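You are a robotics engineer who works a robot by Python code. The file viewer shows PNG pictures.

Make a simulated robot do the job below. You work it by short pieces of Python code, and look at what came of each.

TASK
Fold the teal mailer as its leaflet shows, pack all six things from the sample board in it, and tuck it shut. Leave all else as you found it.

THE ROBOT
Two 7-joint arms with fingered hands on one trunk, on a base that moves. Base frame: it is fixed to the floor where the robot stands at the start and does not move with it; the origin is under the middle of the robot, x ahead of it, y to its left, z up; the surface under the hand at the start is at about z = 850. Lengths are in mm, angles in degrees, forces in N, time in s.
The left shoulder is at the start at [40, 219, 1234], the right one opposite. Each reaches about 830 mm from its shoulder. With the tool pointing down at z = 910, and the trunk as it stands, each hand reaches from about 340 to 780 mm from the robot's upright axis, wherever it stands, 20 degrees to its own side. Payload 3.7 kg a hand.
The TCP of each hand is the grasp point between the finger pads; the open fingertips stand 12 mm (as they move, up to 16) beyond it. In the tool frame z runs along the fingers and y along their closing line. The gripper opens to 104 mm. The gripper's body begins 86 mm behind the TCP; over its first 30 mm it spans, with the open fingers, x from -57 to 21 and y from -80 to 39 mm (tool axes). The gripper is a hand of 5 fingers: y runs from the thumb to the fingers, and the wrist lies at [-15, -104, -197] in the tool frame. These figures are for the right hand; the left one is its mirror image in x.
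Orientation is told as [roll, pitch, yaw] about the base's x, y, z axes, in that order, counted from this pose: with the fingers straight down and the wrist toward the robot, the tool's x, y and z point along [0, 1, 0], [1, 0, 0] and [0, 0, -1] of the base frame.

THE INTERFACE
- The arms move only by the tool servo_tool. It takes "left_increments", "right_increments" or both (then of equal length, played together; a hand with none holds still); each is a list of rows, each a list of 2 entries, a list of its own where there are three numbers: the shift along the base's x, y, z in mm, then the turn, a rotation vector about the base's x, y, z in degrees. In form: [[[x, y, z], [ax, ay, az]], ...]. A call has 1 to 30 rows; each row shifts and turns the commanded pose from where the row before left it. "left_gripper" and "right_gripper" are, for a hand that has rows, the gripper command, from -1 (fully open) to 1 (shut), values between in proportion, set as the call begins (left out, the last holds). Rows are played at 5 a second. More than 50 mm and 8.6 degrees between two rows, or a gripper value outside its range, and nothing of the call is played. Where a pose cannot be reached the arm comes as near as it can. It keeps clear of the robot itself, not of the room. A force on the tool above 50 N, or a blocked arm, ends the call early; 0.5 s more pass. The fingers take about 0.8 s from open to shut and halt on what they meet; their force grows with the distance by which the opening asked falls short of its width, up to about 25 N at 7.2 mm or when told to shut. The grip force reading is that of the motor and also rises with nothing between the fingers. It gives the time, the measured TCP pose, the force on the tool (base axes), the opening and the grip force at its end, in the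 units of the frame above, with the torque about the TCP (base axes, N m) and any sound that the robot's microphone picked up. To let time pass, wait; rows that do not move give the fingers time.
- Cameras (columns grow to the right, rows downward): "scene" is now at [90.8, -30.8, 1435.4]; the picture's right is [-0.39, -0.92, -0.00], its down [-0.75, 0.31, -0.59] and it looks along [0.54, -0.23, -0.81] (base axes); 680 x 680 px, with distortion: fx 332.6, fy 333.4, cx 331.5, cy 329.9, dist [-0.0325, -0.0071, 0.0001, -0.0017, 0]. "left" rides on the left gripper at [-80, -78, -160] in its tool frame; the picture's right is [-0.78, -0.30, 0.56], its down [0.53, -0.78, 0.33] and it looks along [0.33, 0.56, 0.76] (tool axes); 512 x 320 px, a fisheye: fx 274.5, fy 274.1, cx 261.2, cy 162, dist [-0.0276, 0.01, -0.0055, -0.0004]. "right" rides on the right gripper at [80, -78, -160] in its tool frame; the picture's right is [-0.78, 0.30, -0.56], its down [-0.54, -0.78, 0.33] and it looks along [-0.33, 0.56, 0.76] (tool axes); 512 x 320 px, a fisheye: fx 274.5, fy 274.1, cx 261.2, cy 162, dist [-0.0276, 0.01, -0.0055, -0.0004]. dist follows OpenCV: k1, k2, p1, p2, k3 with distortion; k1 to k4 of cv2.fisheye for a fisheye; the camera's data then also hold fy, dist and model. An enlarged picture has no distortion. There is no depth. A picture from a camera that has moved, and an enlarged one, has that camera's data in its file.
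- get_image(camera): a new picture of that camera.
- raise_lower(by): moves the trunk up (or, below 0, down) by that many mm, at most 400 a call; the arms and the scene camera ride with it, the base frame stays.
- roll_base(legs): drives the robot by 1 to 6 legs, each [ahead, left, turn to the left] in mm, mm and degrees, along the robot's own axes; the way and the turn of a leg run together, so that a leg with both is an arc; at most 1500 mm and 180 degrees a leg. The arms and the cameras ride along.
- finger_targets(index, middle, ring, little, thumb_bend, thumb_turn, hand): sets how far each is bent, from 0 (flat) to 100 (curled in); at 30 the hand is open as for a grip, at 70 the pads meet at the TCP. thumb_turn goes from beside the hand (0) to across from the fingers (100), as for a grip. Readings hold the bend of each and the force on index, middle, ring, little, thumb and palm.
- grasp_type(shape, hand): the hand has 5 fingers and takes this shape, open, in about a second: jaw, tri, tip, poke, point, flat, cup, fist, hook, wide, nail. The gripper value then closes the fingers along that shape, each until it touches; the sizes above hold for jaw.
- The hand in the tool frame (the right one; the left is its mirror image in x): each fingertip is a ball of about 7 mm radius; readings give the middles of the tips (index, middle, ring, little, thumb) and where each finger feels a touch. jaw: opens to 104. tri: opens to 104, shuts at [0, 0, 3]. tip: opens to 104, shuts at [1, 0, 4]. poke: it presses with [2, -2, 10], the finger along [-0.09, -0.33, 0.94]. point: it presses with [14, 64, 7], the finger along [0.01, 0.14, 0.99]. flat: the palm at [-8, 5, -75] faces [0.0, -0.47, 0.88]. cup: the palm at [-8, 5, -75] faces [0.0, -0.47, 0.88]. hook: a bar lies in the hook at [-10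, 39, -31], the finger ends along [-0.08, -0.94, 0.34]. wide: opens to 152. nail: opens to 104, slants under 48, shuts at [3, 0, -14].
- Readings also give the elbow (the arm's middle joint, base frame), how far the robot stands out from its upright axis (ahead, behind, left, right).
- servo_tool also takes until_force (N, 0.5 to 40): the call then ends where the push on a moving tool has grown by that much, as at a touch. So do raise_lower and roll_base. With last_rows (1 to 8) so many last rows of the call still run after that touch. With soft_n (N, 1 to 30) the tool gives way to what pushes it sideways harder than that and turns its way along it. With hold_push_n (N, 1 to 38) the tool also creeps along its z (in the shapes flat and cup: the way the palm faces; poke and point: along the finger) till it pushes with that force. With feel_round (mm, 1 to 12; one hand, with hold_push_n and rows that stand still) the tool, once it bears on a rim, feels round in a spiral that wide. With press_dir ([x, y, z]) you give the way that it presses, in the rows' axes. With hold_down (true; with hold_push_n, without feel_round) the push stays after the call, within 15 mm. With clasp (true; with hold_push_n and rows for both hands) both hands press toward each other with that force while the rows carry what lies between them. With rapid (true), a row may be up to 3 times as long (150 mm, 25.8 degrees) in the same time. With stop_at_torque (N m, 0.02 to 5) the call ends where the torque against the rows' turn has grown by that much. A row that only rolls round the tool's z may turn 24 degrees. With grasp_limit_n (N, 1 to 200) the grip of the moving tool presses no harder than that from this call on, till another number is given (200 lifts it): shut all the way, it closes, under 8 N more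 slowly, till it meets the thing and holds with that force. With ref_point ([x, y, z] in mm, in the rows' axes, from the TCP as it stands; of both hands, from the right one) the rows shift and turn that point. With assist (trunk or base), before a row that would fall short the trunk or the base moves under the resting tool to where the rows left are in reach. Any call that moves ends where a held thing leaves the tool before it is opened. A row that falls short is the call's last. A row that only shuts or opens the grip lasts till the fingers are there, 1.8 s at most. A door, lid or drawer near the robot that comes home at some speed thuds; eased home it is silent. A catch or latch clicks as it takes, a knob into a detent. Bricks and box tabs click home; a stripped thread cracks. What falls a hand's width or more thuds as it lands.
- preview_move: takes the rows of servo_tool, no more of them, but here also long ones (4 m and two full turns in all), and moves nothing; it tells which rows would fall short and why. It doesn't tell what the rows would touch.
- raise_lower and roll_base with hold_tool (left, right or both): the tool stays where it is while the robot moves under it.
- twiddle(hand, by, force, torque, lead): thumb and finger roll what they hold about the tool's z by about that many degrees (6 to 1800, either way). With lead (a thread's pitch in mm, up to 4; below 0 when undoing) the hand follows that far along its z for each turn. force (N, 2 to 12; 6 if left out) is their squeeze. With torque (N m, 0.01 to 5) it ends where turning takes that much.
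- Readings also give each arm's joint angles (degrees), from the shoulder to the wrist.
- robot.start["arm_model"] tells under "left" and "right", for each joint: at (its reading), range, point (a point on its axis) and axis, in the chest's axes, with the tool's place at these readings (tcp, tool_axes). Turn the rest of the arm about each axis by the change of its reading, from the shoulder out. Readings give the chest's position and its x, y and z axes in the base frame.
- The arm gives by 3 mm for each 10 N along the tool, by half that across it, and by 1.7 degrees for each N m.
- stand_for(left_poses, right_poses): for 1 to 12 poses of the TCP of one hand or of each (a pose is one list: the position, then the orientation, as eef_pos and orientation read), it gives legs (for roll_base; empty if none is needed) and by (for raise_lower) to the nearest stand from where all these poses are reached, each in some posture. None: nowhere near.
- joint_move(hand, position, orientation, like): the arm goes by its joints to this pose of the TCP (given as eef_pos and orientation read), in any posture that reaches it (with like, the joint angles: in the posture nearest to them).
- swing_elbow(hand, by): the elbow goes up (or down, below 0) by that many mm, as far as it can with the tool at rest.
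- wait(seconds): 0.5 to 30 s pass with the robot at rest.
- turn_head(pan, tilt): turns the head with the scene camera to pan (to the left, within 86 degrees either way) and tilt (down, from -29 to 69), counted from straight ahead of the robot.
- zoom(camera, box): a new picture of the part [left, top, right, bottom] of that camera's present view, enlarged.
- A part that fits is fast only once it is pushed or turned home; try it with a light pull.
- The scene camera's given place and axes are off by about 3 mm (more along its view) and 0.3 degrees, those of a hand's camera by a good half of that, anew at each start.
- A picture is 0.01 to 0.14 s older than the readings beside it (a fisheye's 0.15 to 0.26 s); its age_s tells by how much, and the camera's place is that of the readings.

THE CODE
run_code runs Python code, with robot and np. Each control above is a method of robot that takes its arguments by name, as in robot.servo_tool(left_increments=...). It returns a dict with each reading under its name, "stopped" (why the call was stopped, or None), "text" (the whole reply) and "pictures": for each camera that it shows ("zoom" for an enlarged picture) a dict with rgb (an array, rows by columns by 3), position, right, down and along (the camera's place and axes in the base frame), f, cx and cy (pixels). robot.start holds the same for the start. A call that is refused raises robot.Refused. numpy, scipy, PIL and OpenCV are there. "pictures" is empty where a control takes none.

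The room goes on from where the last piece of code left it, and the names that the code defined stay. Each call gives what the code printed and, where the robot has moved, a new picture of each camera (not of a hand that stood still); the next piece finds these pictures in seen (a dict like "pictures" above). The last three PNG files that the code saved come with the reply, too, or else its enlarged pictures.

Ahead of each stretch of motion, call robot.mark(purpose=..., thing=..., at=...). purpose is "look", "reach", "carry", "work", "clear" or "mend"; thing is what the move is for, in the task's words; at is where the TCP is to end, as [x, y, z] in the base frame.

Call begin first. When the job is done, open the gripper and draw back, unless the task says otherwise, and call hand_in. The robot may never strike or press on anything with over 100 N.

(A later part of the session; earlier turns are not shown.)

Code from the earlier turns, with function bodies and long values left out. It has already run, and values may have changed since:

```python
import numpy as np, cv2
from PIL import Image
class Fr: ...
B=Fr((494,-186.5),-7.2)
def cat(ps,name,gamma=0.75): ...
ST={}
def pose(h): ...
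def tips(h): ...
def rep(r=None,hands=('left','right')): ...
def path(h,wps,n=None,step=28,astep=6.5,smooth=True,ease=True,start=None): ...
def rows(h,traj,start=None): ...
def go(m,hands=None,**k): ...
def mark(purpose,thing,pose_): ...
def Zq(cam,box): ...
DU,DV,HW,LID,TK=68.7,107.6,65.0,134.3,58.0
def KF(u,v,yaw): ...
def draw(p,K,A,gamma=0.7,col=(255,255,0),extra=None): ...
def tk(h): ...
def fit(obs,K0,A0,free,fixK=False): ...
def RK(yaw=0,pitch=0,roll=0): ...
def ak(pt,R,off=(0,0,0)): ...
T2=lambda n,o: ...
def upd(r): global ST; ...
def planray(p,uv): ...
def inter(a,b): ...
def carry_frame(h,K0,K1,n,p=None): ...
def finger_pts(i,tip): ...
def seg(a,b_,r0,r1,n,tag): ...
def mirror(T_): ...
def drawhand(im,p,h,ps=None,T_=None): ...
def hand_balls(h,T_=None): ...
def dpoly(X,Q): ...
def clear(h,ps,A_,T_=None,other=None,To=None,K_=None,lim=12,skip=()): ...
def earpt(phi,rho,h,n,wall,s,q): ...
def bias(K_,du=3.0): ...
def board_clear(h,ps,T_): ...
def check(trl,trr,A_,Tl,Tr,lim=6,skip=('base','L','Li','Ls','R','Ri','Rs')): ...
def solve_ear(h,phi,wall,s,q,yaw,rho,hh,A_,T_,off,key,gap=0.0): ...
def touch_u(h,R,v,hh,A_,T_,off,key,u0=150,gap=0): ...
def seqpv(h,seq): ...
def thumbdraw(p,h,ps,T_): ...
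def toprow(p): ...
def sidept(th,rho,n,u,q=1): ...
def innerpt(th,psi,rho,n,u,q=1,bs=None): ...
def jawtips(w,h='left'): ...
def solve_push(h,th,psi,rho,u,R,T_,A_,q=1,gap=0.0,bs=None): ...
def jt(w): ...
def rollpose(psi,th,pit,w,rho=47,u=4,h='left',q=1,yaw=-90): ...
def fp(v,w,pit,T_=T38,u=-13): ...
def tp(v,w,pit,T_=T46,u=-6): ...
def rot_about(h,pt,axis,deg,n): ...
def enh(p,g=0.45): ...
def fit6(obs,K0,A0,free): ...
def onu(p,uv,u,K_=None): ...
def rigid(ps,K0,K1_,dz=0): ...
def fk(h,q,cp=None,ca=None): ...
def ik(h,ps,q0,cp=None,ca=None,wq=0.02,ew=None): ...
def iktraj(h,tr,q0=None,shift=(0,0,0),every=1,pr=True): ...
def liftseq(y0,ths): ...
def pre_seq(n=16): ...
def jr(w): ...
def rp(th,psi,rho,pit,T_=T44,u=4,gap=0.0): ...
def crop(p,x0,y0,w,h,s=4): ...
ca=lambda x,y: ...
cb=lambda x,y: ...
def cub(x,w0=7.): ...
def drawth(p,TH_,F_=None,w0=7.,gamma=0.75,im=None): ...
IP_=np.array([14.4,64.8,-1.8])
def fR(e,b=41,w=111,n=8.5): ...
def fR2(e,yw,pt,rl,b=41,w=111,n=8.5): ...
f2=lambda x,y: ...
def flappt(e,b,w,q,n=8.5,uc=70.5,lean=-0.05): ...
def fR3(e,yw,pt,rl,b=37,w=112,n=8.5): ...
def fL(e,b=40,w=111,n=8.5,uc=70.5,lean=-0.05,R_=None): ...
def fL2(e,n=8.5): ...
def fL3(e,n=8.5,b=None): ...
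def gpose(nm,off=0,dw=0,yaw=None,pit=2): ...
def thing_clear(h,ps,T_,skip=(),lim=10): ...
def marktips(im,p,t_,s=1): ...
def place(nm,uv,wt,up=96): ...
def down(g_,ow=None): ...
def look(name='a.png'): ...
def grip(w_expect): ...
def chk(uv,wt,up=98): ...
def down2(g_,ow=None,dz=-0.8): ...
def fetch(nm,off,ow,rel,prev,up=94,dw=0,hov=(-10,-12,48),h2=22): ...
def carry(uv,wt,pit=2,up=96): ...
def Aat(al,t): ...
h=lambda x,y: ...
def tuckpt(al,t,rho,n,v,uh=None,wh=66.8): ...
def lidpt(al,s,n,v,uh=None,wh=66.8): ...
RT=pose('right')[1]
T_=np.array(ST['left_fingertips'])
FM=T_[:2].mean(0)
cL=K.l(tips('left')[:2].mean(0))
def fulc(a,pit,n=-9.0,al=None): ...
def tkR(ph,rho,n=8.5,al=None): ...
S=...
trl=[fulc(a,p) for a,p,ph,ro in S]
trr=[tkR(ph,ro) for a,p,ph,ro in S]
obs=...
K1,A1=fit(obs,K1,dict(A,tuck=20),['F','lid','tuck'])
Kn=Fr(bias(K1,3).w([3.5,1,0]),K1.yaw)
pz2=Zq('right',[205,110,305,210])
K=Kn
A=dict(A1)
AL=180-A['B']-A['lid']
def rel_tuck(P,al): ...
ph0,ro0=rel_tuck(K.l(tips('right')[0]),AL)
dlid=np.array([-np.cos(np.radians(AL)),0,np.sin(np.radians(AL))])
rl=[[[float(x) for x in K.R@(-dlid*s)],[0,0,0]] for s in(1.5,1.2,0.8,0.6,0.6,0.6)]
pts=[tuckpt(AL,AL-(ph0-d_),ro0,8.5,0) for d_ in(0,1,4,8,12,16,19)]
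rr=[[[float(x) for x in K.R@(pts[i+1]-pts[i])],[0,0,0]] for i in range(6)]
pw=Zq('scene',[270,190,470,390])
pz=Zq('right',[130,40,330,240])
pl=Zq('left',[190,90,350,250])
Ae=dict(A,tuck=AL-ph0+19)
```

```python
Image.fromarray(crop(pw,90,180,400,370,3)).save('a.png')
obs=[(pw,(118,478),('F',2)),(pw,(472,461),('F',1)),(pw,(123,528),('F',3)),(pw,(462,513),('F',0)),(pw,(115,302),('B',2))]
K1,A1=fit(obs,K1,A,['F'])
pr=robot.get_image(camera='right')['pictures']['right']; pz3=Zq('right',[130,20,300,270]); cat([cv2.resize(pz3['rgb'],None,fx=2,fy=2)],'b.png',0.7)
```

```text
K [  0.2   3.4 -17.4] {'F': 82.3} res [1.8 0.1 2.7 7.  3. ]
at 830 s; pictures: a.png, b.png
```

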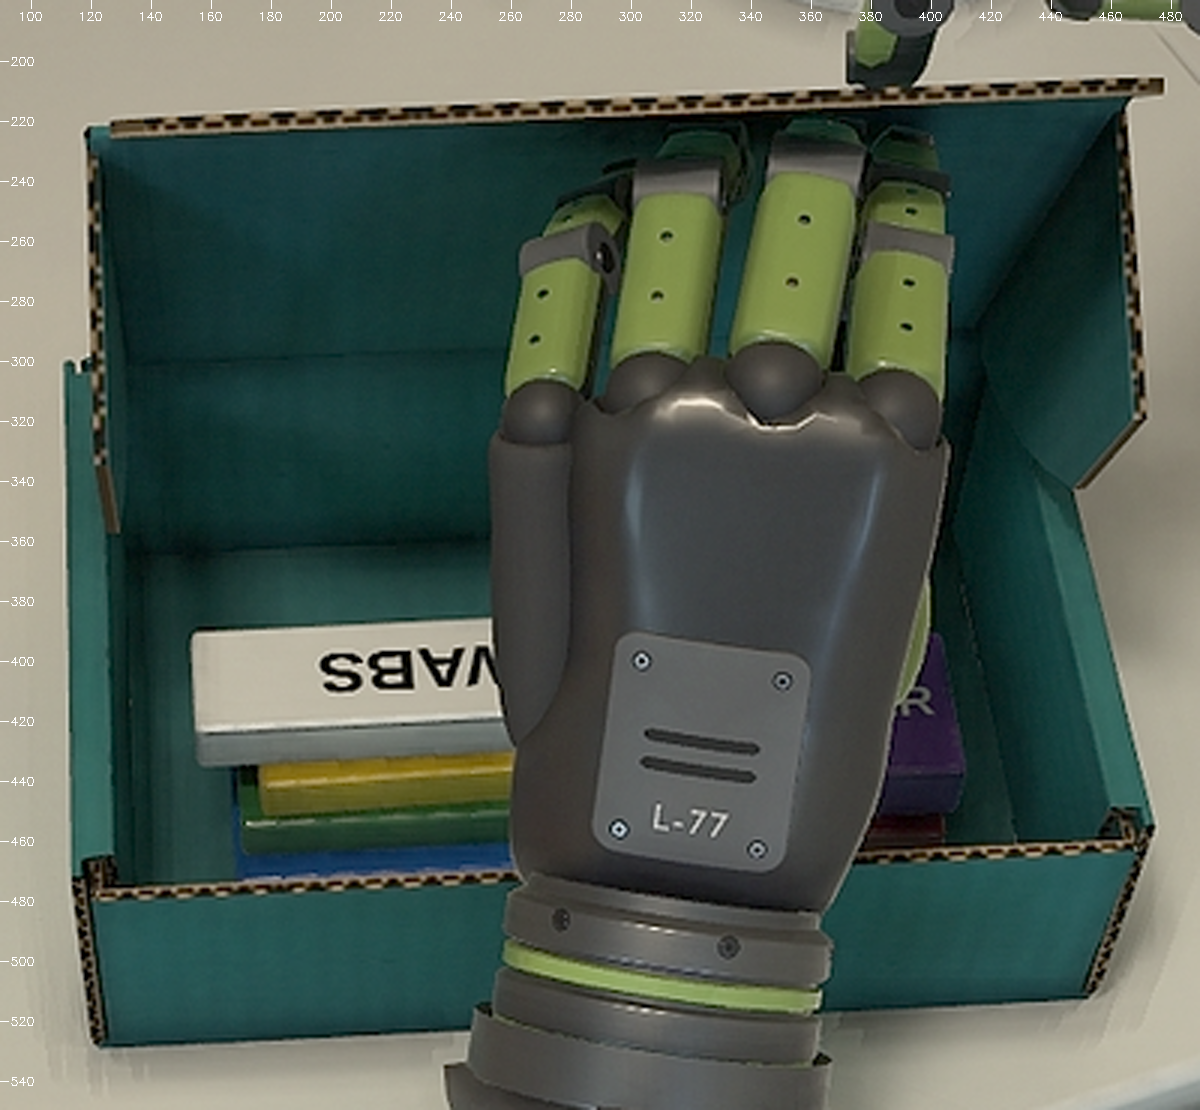

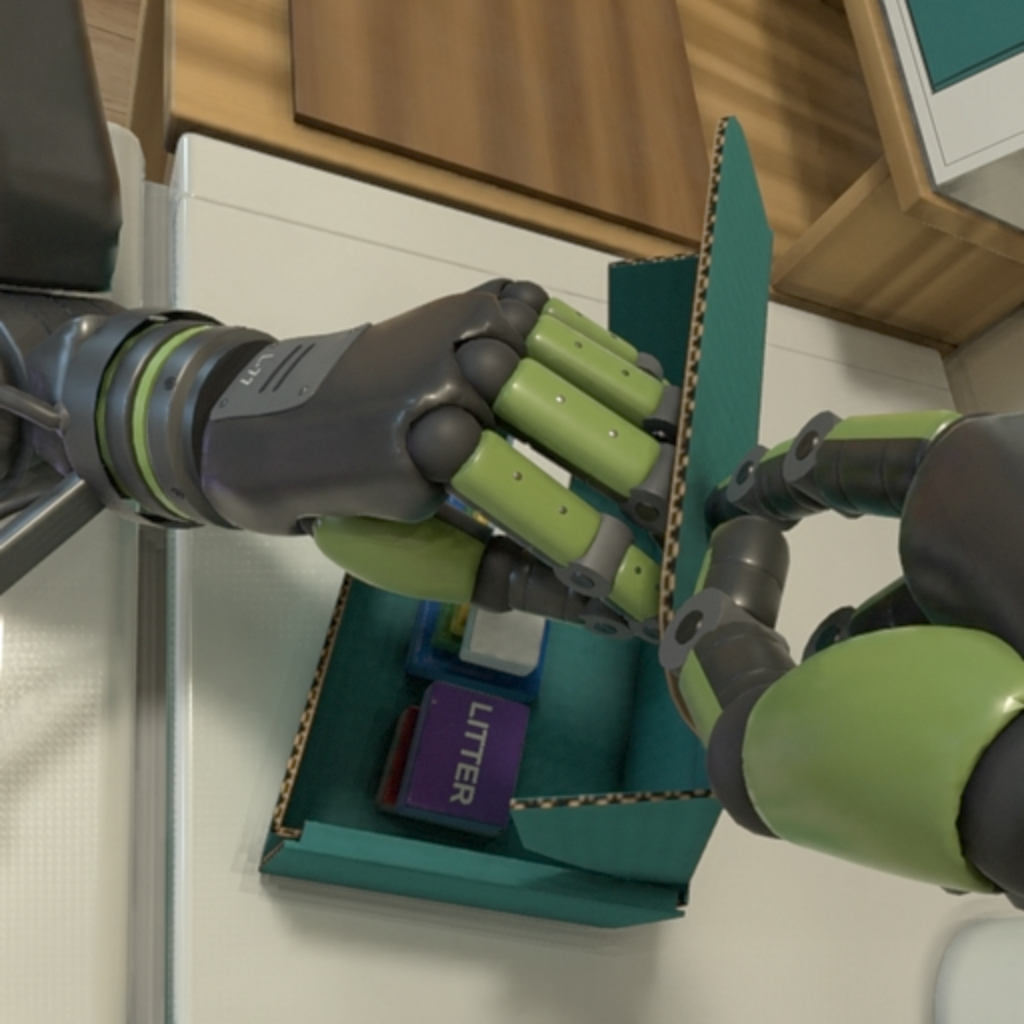

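```python
obs=[(pw,(121,479),('F',2)),(pw,(467,462),('F',1)),(pw,(125,527),('F',3)),(pw,(451,510),('F',0)),(pw,(116,301),('B',2)),(pw,(120,223),('lid',2)),(pw,(466,212),('lid',1)),(pw,(470,318),('DR',4)),(pw,(450,342),('DR',3)),(pw,(127,356),('DL',3)),(pw,(150,221),('tuck',4))]
K1,A1=fit(obs,K1,dict(A,lid=28,tuck=22),['F','B','lid','tuck','DL','DR'])
Kn=Fr(bias(K1,3).w([3.5,1,0]),K1.yaw)
cat([draw(pw,K1,A1),cv2.resize(draw(pz3,Kn,A1),None,fx=1.5,fy=1.5)],'a.png',1)
K=Kn; A=dict(A1); AL=180-A['B']-A['lid']; UH=68.7+65*np.cos(np.radians(A['B']))+0.5; print(AL,UH)
tk('left'); tk('right'); print(np.round(K.l(tips('left')),1).tolist()); print(rel_tuck(K.l(tips('right')[0]),AL),np.round(tuckpt(AL,0,0,0,0),1))
r=None; print(ST.get('left_mean force'),ST.get('right_mean force'))
```

```text
K [  2.2   4.5 -17.5] {'F': 80.6, 'B': 86.8, 'lid': 31.7, 'tuck': 21.7, 'DL': 89.8, 'DR': 83.4} res [1.8 1.2 0.5 2.2 0.2 1.6 2.3 0.7 0.4 0.6 6.3]
61.4613654495419 72.7756022047531
left K index [ -2.1 -55.7 179.2] thumb [ -4.8 -47.8 176.5] F [-6.5  0.4 -2.7]
right K index [-26.  -44.5 225.9] thumb [-39.7 -74.2 251.6] F [ 6.8 -1.5  2.6]
[[-2.1, -55.7, 179.2], [-0.0, -39.5, 176.8], [1.7, -21.8, 177.8], [-5.6, -4.1, 180.0], [-4.8, -47.8, 176.5]]
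(np.float64(40.815618735601646), np.float64(53.093427940317085)) [  8.6   0.  184.8]
[-1.05, 0.76, 4.98] [0.18, 0.09, -0.05]
at 830 s; pictures: a.png
```

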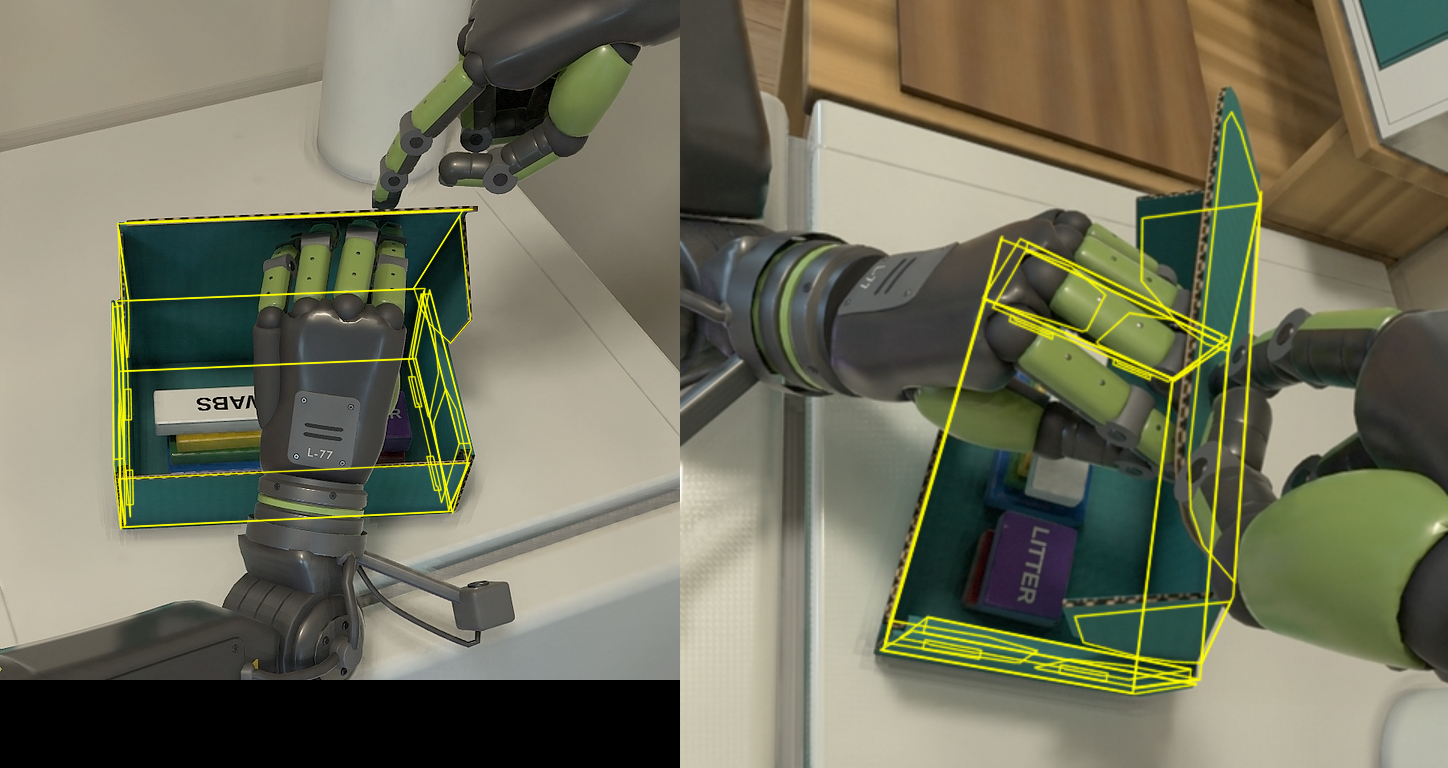

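```python
RT=pose('right')[1]
mark("mend","tuck: ease off so the mailer settles",ak((25,-125,262),RT,IP_))
pts=[(-22,-44.5,226),(-16,-44.5,226.5),(-8,-44.5,228),(2,-44.5,231),(14,-44.5,235),(27,-44.5,239),(41,-45,244),(54,-47,251),(62,-56,264),(58,-78,274),(44,-104,272),(30,-122,265),(25,-125,262)]
trr=[ak(p_,RT,IP_) for p_ in pts]; iktraj('right',trr,every=4)
r=go({'right_increments':rows('right',trr,start=(pose('right')[0]-0.3*np.array(ST['right_force']),RT))}); rep(hands=['left'])
pw=Zq('scene',[270,190,470,390]); pz=Zq('right',[90,20,330,260]); cat([pw,cv2.resize(pz['rgb'],None,fx=1.5,fy=1.5)],'a.png',0.75)
```

```text
0 q [ 106.   53. -109.   79.  -51.   60.  127.] err 0.0 elbow [-383. -243.  435.]
4 q [ 104.   47. -107.   67.  -48.   65.  123.] err 0.0 elbow [-352. -224.  436.]
8 q [ 103.   36. -104.   43.  -44.   76.  114.] err 0.0 elbow [-307. -184.  439.]
12 q [ 105.   49. -105.   54.  -45.   77.  112.] err 0.0 elbow [-361. -230.  438.]
t 832.6 stopped: None {}
  >> ["right joints allow a turn about the tool's z of: [40.0, -20.0]", 'stops so far: 1']
right tcp [ -27.  -185.5  258.2] rpy [ 0.1  0.  58.7] F [ 0.7 -0.9  0.3] w 96.1 ff [0.0, 0.0, 0.0, 0.1, 0.0, 0.0] elbow [-360. -229.  435.] q [ 105.   48. -104.   53.  -47.   78.  112.]
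left tcp [ -9.4 -40.7 176.3] rpy [-177.6  -85.5  145.7] F [ 0.3 -0.1  0.4] w 0.0 ff [0.0, 0.1, 0.0, 0.0, 0.0, 0.0] elbow [-248.  318.  193.] q [ 50. -15. -97.  40. -88. -78. 141.]
at 833 s; pictures: scene, right, left, a.png
```

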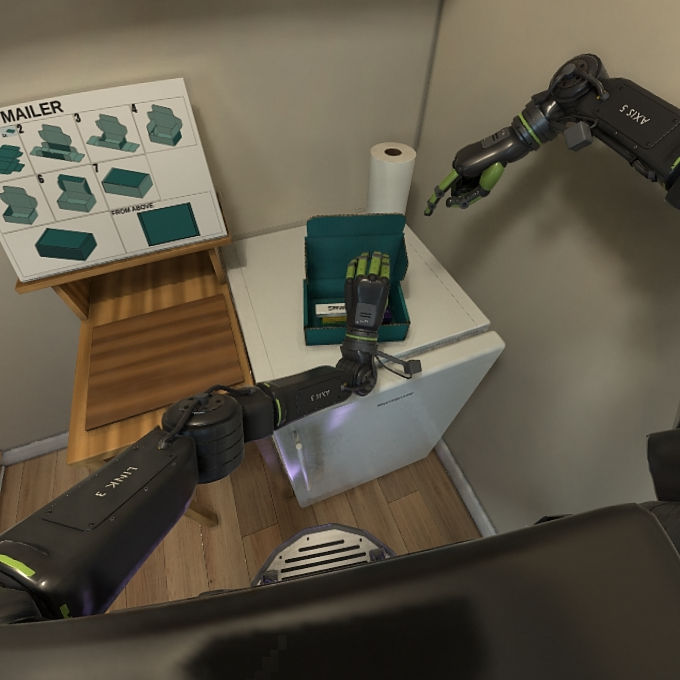

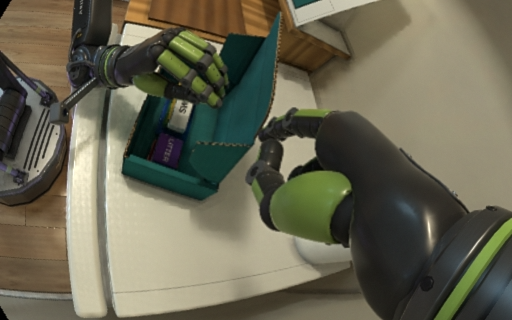

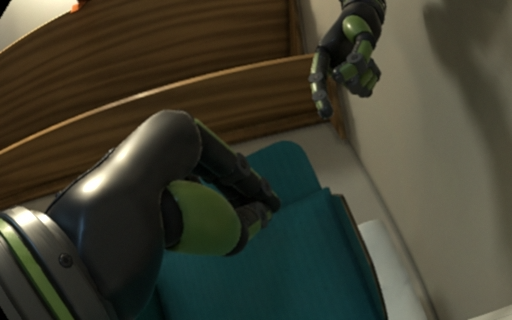

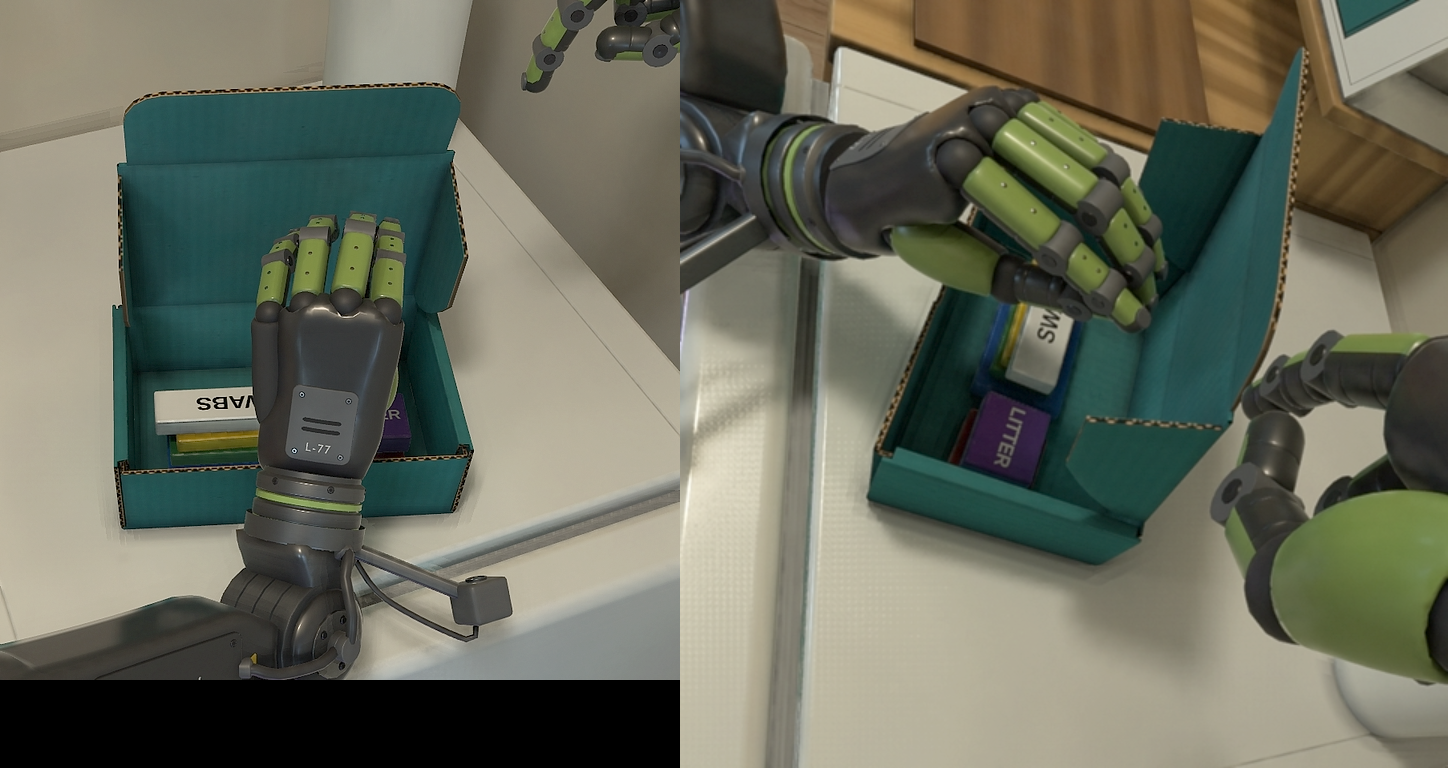

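```python
pw=Zq('scene',[270,190,470,390])
pr_=robot.get_image(camera='right')['pictures']['right']
pl_=robot.get_image(camera='left')['pictures']['left']
from PIL import Image
Image.fromarray(pw['rgb']).save('a.png'); Image.fromarray(pr_['rgb']).resize((1024,640)).save('b.png'); Image.fromarray(pl_['rgb']).resize((1024,640)).save('c.png')
print(pw['rgb'].shape)
```

```text
(680, 680, 3)
at 833 s; pictures: a.png, b.png, c.png
```

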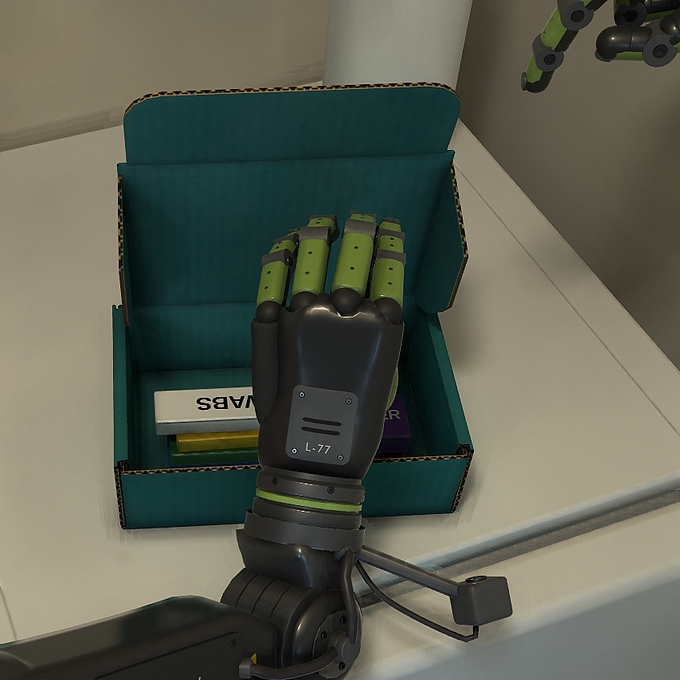

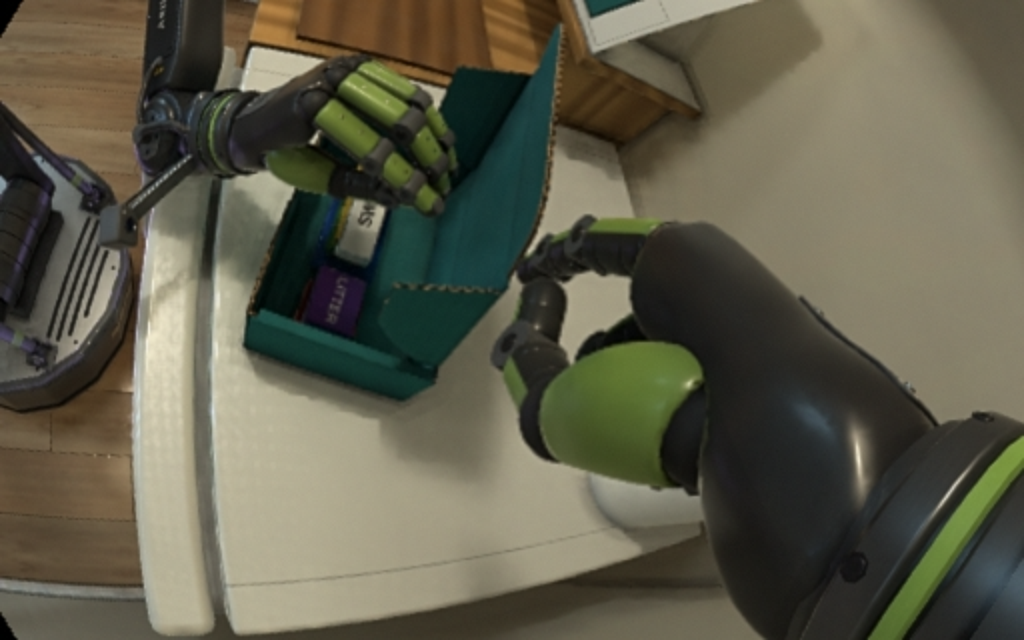

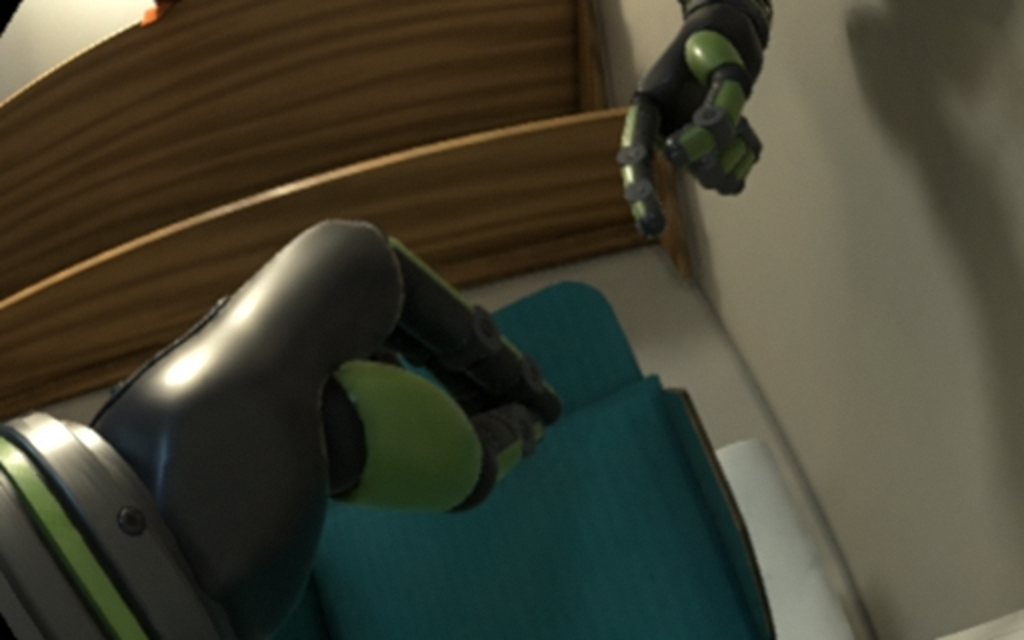

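```python
print(obs if 'obs' in globals() and False else [(o[1],o[2]) for o in obs])
print(DU,DV,HW,LID,TK)
rep(); 
Image.fromarray(np.hstack([crop(pw,90,60,200,260,4),crop(pw,380,60,120,260,4)])).save('a.png')
Image.fromarray(np.hstack([crop(pw,90,290,120,260,4),crop(pw,380,290,120,260,4)])).save('b.png')
prz=Zq('right',[110,0,320,210]); Image.fromarray(np.clip((prz['rgb']/255.)**0.7*255,0,255).astype(np.uint8)).save('c.png'); print(prz['rgb'].shape)
```

```text
[((121, 479), ('F', 2)), ((467, 462), ('F', 1)), ((125, 527), ('F', 3)), ((451, 510), ('F', 0)), ((116, 301), ('B', 2)), ((120, 223), ('lid', 2)), ((466, 212), ('lid', 1)), ((470, 318), ('DR', 4)), ((450, 342), ('DR', 3)), ((127, 356), ('DL', 3)), ((150, 221), ('tuck', 4))]
68.7 107.6 65.0 134.3 58.0
left tcp [ -9.4 -40.7 176.3] rpy [-177.6  -85.5  145.7] F [ 0.3 -0.1  0.4] w 0.0 ff [0.0, 0.1, 0.0, 0.0, 0.0, 0.0] elbow [-248.  318.  193.] q [ 50. -15. -97.  40. -88. -78. 141.]
right tcp [ -27.  -185.5  258.2] rpy [ 0.1  0.  58.7] F [ 0.7 -0.9  0.3] w 96.1 ff [0.0, 0.0, 0.0, 0.1, 0.0, 0.0] elbow [-360. -229.  435.] q [ 105.   48. -104.   53.  -47.   78.  112.]
(512, 512, 3)
at 833 s; pictures: a.png, b.png, c.png
```

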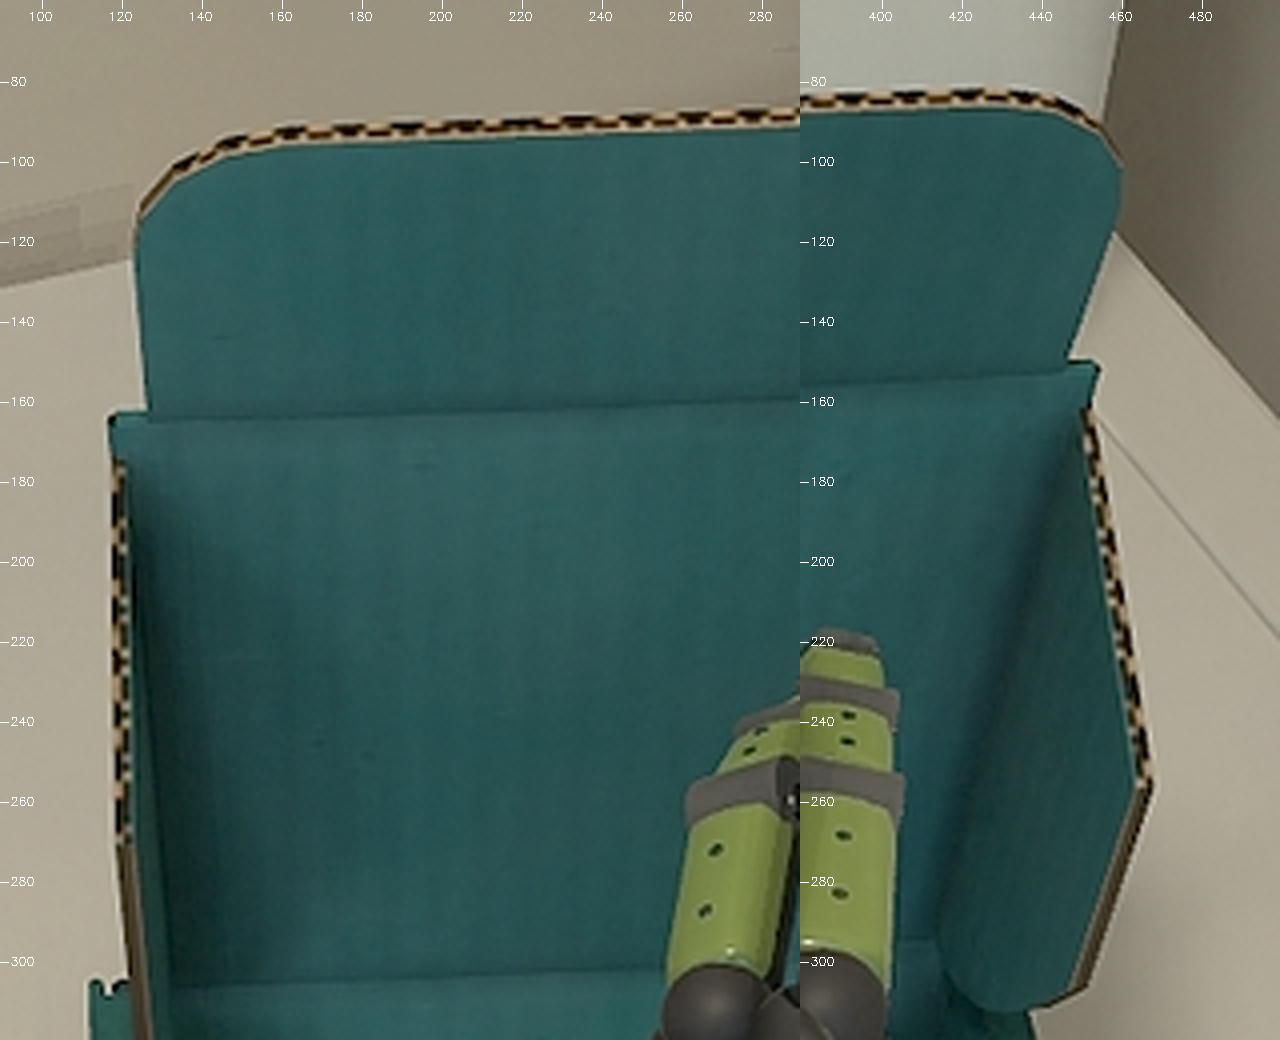

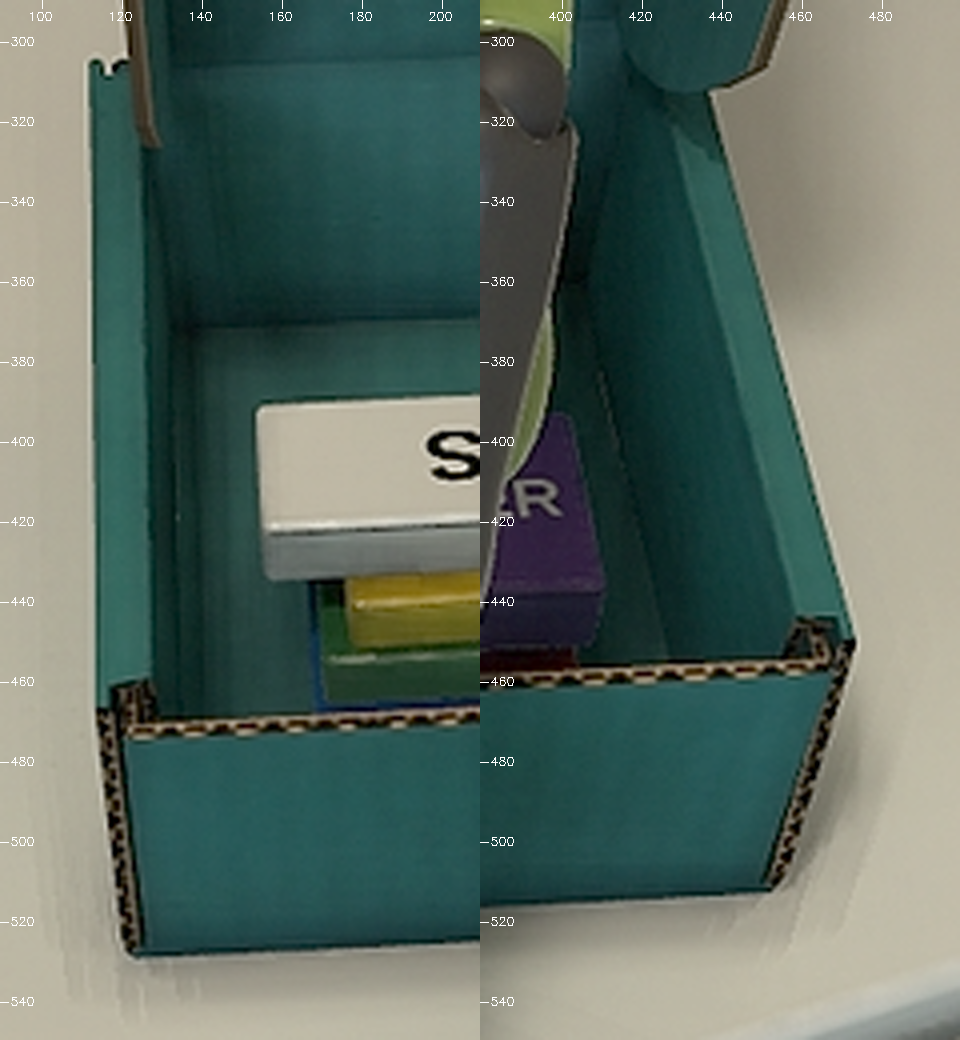

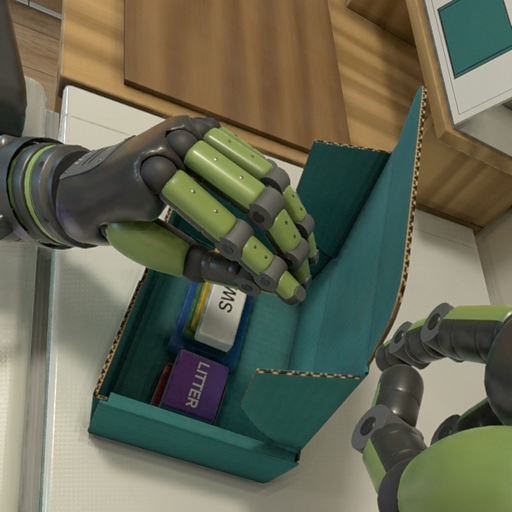

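```python
obs=[(pw,(122,472),('F',2)),(pw,(466,455),('F',1)),(pw,(124,527),('F',3)),(pw,(452,511),('F',0)),(pw,(116,305),('B',2)),(pw,(118,164),('lid',2)),(pw,(453,152),('lid',1)),(pw,(466,256),('DR',4)),(pw,(450,306),('DR',3)),(pw,(120,270),('DL',4)),(pw,(127,326),('DL',3)),(pw,(124,113),('tuck',6)),(pw,(460,101),('tuck',1)),(pw,(160,93),('tuck',4)),(pw,(425,84),('tuck',3))]
A0=dict(A,F=85,B=88,lid=12,tuck=8)
K1,A1=fit(obs,K1,A0,['F','B','lid','tuck','DL','DR'])
obsr=[(prz,(97,396),('F',1)),(prz,(91,431),('F',0)),(prz,(268,480),('B',0)),(prz,(298,459),('B',1)),(prz,(258,372),('DR',4)),(prz,(241,403),('DR',3)),(prz,(315,141),('DL',4)),(prz,(366,372),('lid',1))]
K2,A2=fit(obsr,K1,A1,['F','B','lid','DL','DR'])
K3,A3=fit(obs+obsr,K1,A1,['F','B','lid','tuck','DL','DR'])
Kn=Fr(bias(K1,3).w([3.5,1,0]),K1.yaw); print(np.round(B.l(Kn.o),1),Kn.yaw-B.yaw)
cat([draw(pw,K1,A1,1),draw(prz,K2,A2,1),draw(prz,Kn,A1,1)],'a.png')
```

```text
K [  1.8   4.3 -17.1] {'F': 85.3, 'B': 90.1, 'lid': 10.2, 'tuck': 5.8, 'DL': 90.1, 'DR': 86.7} res [1.5 1.9 1.3 1.8 0.3 1.5 1.9 0.5 0.6 1.4 2.5 3.  1.8 2.1 4.1]
K [  7.9   2.6 -17.4] {'F': 84.4, 'B': 90.9, 'lid': 8.7, 'DL': 86.1, 'DR': 86.8} res [0.1 2.1 1.6 0.6 0.8 0.7 0.8 1.3]
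K [  4.6   3.3 -16.7] {'F': 84.3, 'B': 89.4, 'lid': 11.2, 'tuck': 8.4, 'DL': 89.2, 'DR': 86.7} res [1.  3.1 2.3 3.8 1.8 2.7 4.  2.3 2.6 0.4 4.5 3.  0.9 1.7 3.7 2.6 0.6 3.6
 0.3 2.9 1.8 6.  1.6]
[8.1 3.  0. ] -17.10275008777755
at 833 s; pictures: a.png
```

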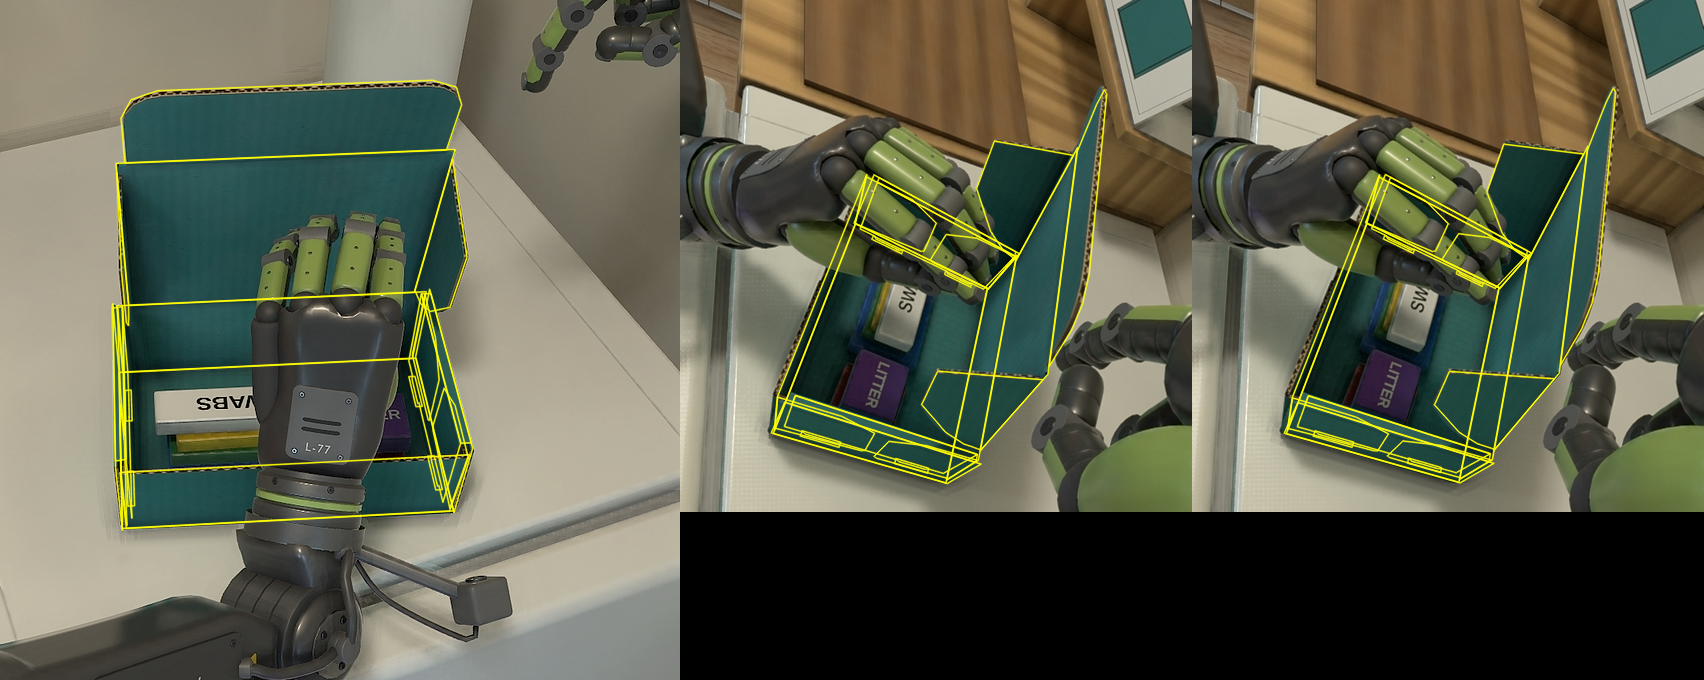

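```python
K=KF(8.0,2.8,-17.25); A=dict(A1,B=90,lid=10,tuck=6,F=85); UH=69.5; AL=80.
print(np.round(K.l(pose('left')[0]),1))
VP=8; OFFP=(0,0,4.)
def pinch(al,t,pitch,rho=43,n=0,v=VP): return ak(tuckpt(al,t,rho,n,v),RK(0,pitch),OFFP)
wp=[ak((-22,-22,222),RK(-8,66)),ak((-8,2,270),RK(-2,36)),pinch(80,6,22,rho=76,n=-2),pinch(80,6,20)]
tr=path('left',wp); print(len(tr))
check(tr,None,A,jt(40),None,lim=9)
q=iktraj('left',tr,every=3)
fold=[(84,6,23),(89,8,27),(93,13,32),(95,20,37),(95,28,42),(95,36,47),(95,44,52),(95,52,57),(94,60,62),(93,68,67),(92,76,72),(91,84,77),(90,90,81),(90,95,84)]
tf=[pinch(*x) for x in fold]
q2=iktraj('left',tf,q,every=2)
for x,ps in zip(fold,tf): print(x,np.round(K.l(ps[0])),clear('left',ps,Aat(x[0],x[1]),jt(2.6),lim=6))
seqpv('left',tr)
```

```text
[ -3.7 -46.7 176.3]
17
0 q [ 51. -11. -95.  50. -85. -75. 134.] err 0.0 elbow [-234.  338.  189.]
3 q [ 51.  -4. -90.  72. -71. -69. 113.] err 0.0 elbow [-217.  377.  188.]
6 q [ 54.  -1. -82.  88. -46. -70.  88.] err 0.0 elbow [-203.  390.  200.]
9 q [ 60.  -4. -71.  93. -18. -79.  68.] err 0.0 elbow [-186.  374.  233.]
12 q [ 67.  -9. -61.  84.  -0. -85.  58.] err 0.0 elbow [-179.  345.  271.]
15 q [ 70. -12. -57.  72.   7. -84.  54.] err 0.0 elbow [-180.  327.  290.]
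16 q [ 69. -12. -57.  70.   7. -82.  54.] err 0.0 elbow [-182.  327.  284.]
0 q [ 69. -12. -58.  68.   4. -78.  55.] err 0.0 elbow [-182.  328.  284.]
2 q [ 67. -11. -62.  67.  -4. -71.  60.] err 0.0 elbow [-183.  333.  275.]
4 q [ 63.  -8. -66.  73. -16. -69.  68.] err 0.0 elbow [-186.  348.  252.]
6 q [ 59.  -6. -71.  76. -30. -67.  78.] err 0.0 elbow [-192.  361.  231.]
8 q [ 56.  -5. -77.  76. -44. -68.  88.] err 0.0 elbow [-200.  370.  214.]
10 q [ 54.  -5. -83.  71. -58. -70. 100.] err 0.0 elbow [-208.  371.  202.]
12 q [ 53.  -6. -88.  63. -69. -75. 112.] err 0.0 elbow [-216.  362.  197.]
13 q [ 53.  -8. -90.  59. -73. -76. 116.] err 0.0 elbow [-219.  355.  196.]
(84, 6, 23) [ 45.   8. 246.] {'tuck': ('little3', -1)}
(89, 8, 27) [ 59.   8. 247.] {'tuck': ('little3', -3)}
(93, 13, 32) [ 67.   8. 247.] {'tuck': ('little3', -4)}
(95, 20, 37) [ 68.   8. 245.] {'tuck': ('little3', -4)}
(95, 28, 42) [ 62.   8. 243.] {'tuck': ('little3', -4)}
(95, 36, 47) [ 56.   8. 240.] {'tuck': ('little3', -3)}
(95, 44, 52) [ 51.   8. 236.] {'tuck': ('little3', -2)}
(95, 52, 57) [ 46.   8. 232.] {'tuck': ('little3', -2)}
(94, 60, 62) [ 40.   8. 227.] {'tuck': ('little3', -1)}
(93, 68, 67) [ 34.   8. 221.] {'tuck': ('index3', 0)}
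(92, 76, 72) [ 29.   8. 214.] {'tuck': ('middle3', -1)}
(91, 84, 77) [ 25.   8. 207.] {'tuck': ('middle3', -1)}
(90, 90, 81) [ 23.   8. 202.] {'tuck': ('middle3', -1)}
(90, 95, 84) [ 23.   8. 198.] {'tuck': ('middle3', -1)}
every row is in reach
at 833 s; pictures: scene
```

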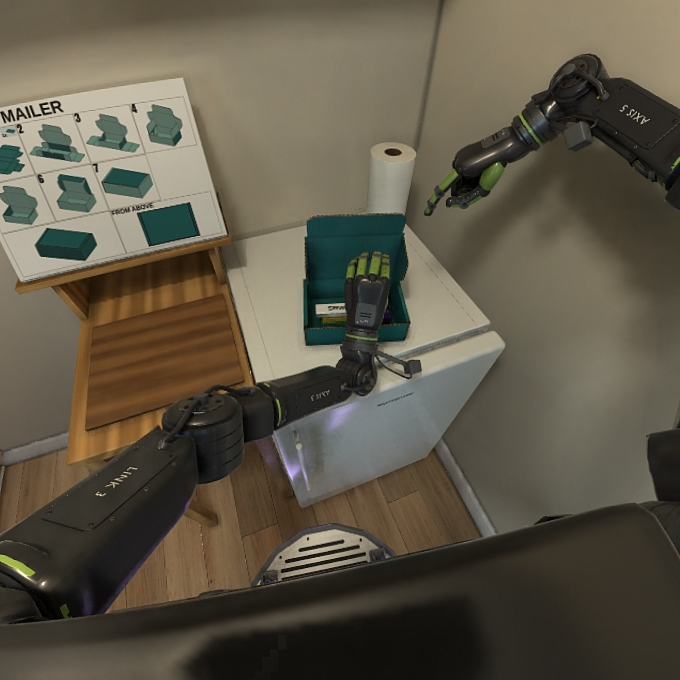

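```python
mark('reach','tuck of the teal mailer',tr[-1])
r=go({'left_increments':rows('left',tr)},left_gripper=0.23,grasp_limit_n=200)
t_=tk('left'); print(np.round(t_,1))
pw=Zq('scene',[270,170,470,370]); prz=Zq('right',[130,0,340,210]); plz=Zq('left',[130,40,400,310])
cat([draw(pw,K1,A,1),marktips(draw(prz,K,A,1),prz,tips('left')),plz],'a.png')
```

```text
t 836.5 stopped: None {}
  >> ["left joints allow a turn about the tool's z of: [100.0, -40.0]", 'stops so far: 1']
left tcp [ 41.7   1.2 246.3] rpy [  0.4 -20.5 -17.4] F [-1.3  0.8 -0.8] w 40.4 ff [0.1, 0.1, 0.0, 0.1, 0.0, 0.0] elbow [-153.  356.  377.] q [ 88.  -5. -85.  71.  31. -75.  75.]
left K index [ 59.8   2.8 251.8] thumb [  7.7   8.8 234.1] F [-1.5  0.4 -0.8]
[[ 59.8   2.8 251.8]
 [ 59.8  20.  251.7]
 [ 58.8  36.8 256.2]
 [ 56.4  51.3 269. ]
 [  7.7   8.8 234.1]]
at 836 s; pictures: scene, left, a.png
```

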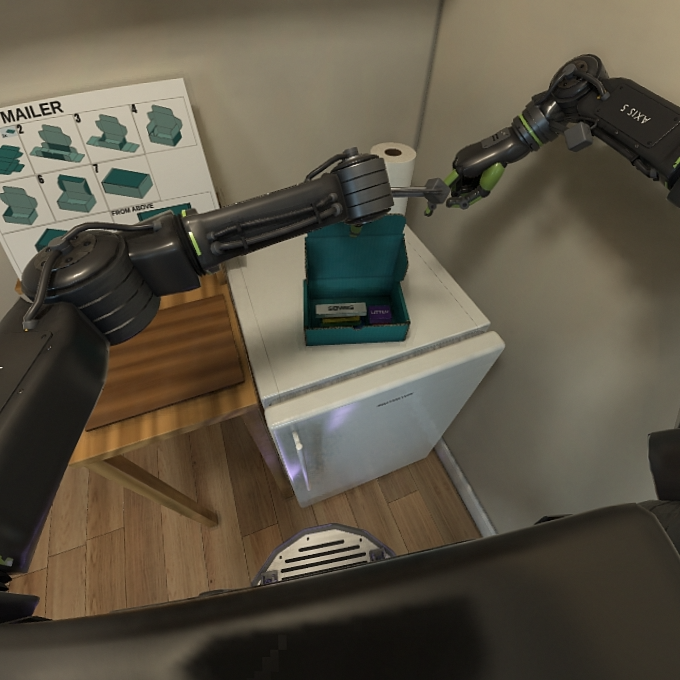

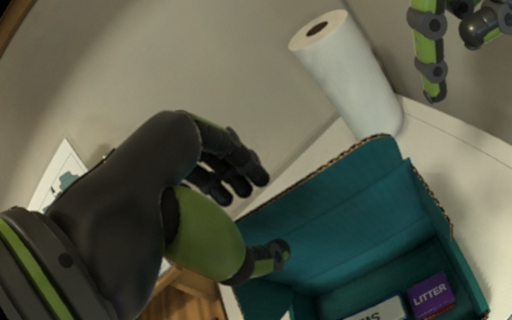

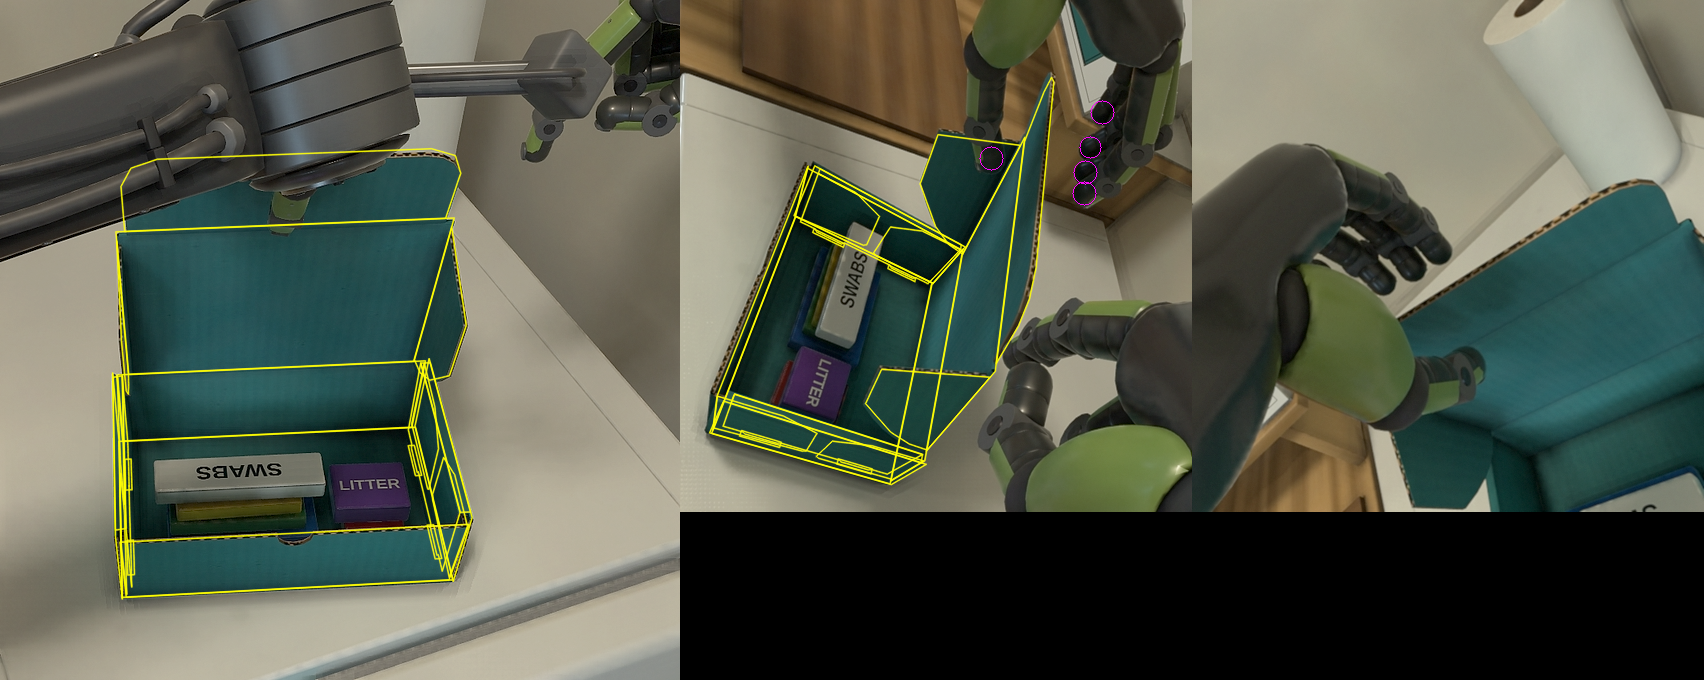

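```python
ps=pinch(80,6,20,rho=41.5); print(np.round(K.l(ps[0]),1),np.round(K.l(pose('left')[0]),1))
mark('reach','tuck of the teal mailer',ps)
r=go({'left_increments':rows('left',[ps]*5)},left_gripper=1)
t_=tk('left'); print(np.round(t_,1)); print({k:v for k,v in ST.items() if k.startswith('left') and ('touch' in k or 'torque' in k or 'grip' in k)})
prz=Zq('right',[130,0,340,210]); plz=Zq('left',[130,40,400,310])
cat([marktips(draw(prz,K,A,1),prz,tips('left')),plz],'a.png')
```

```text
[ 33.4   8.  242.7] [ 32.6   8.5 246.3]
t 837.9 stopped: None {}
  >> ["left joints allow a turn about the tool's z of: [100.0, -40.0]", 'stops so far: 1']
left tcp [ 41.7  -1.2 240.7] rpy [  0.  -19.9 -17.3] F [-0.1 -0.4  0.9] w 8.0 ff [0.0, 0.0, 0.4, 0.1, 0.1, 0.0] elbow [-156.  356.  370.] q [ 87.  -6. -84.  70.  31. -75.  74.]
left K index [ 45.2   0.7 241.4] thumb [ 22.7   5.1 234.6] F [-0.  -0.4  0.9]
[[ 45.2   0.7 241.4]
 [ 43.3  16.8 239.6]
 [ 38.6  33.5 240.8]
 [ 38.9  48.8 255.6]
 [ 22.7   5.1 234.6]]
{'left_grip_width': 8.0, 'left_grip_force': 0.0, 'left_touch': [None, None, [28.6, -1.3, 1.3], None, None]}
at 838 s; pictures: scene, left, a.png
```

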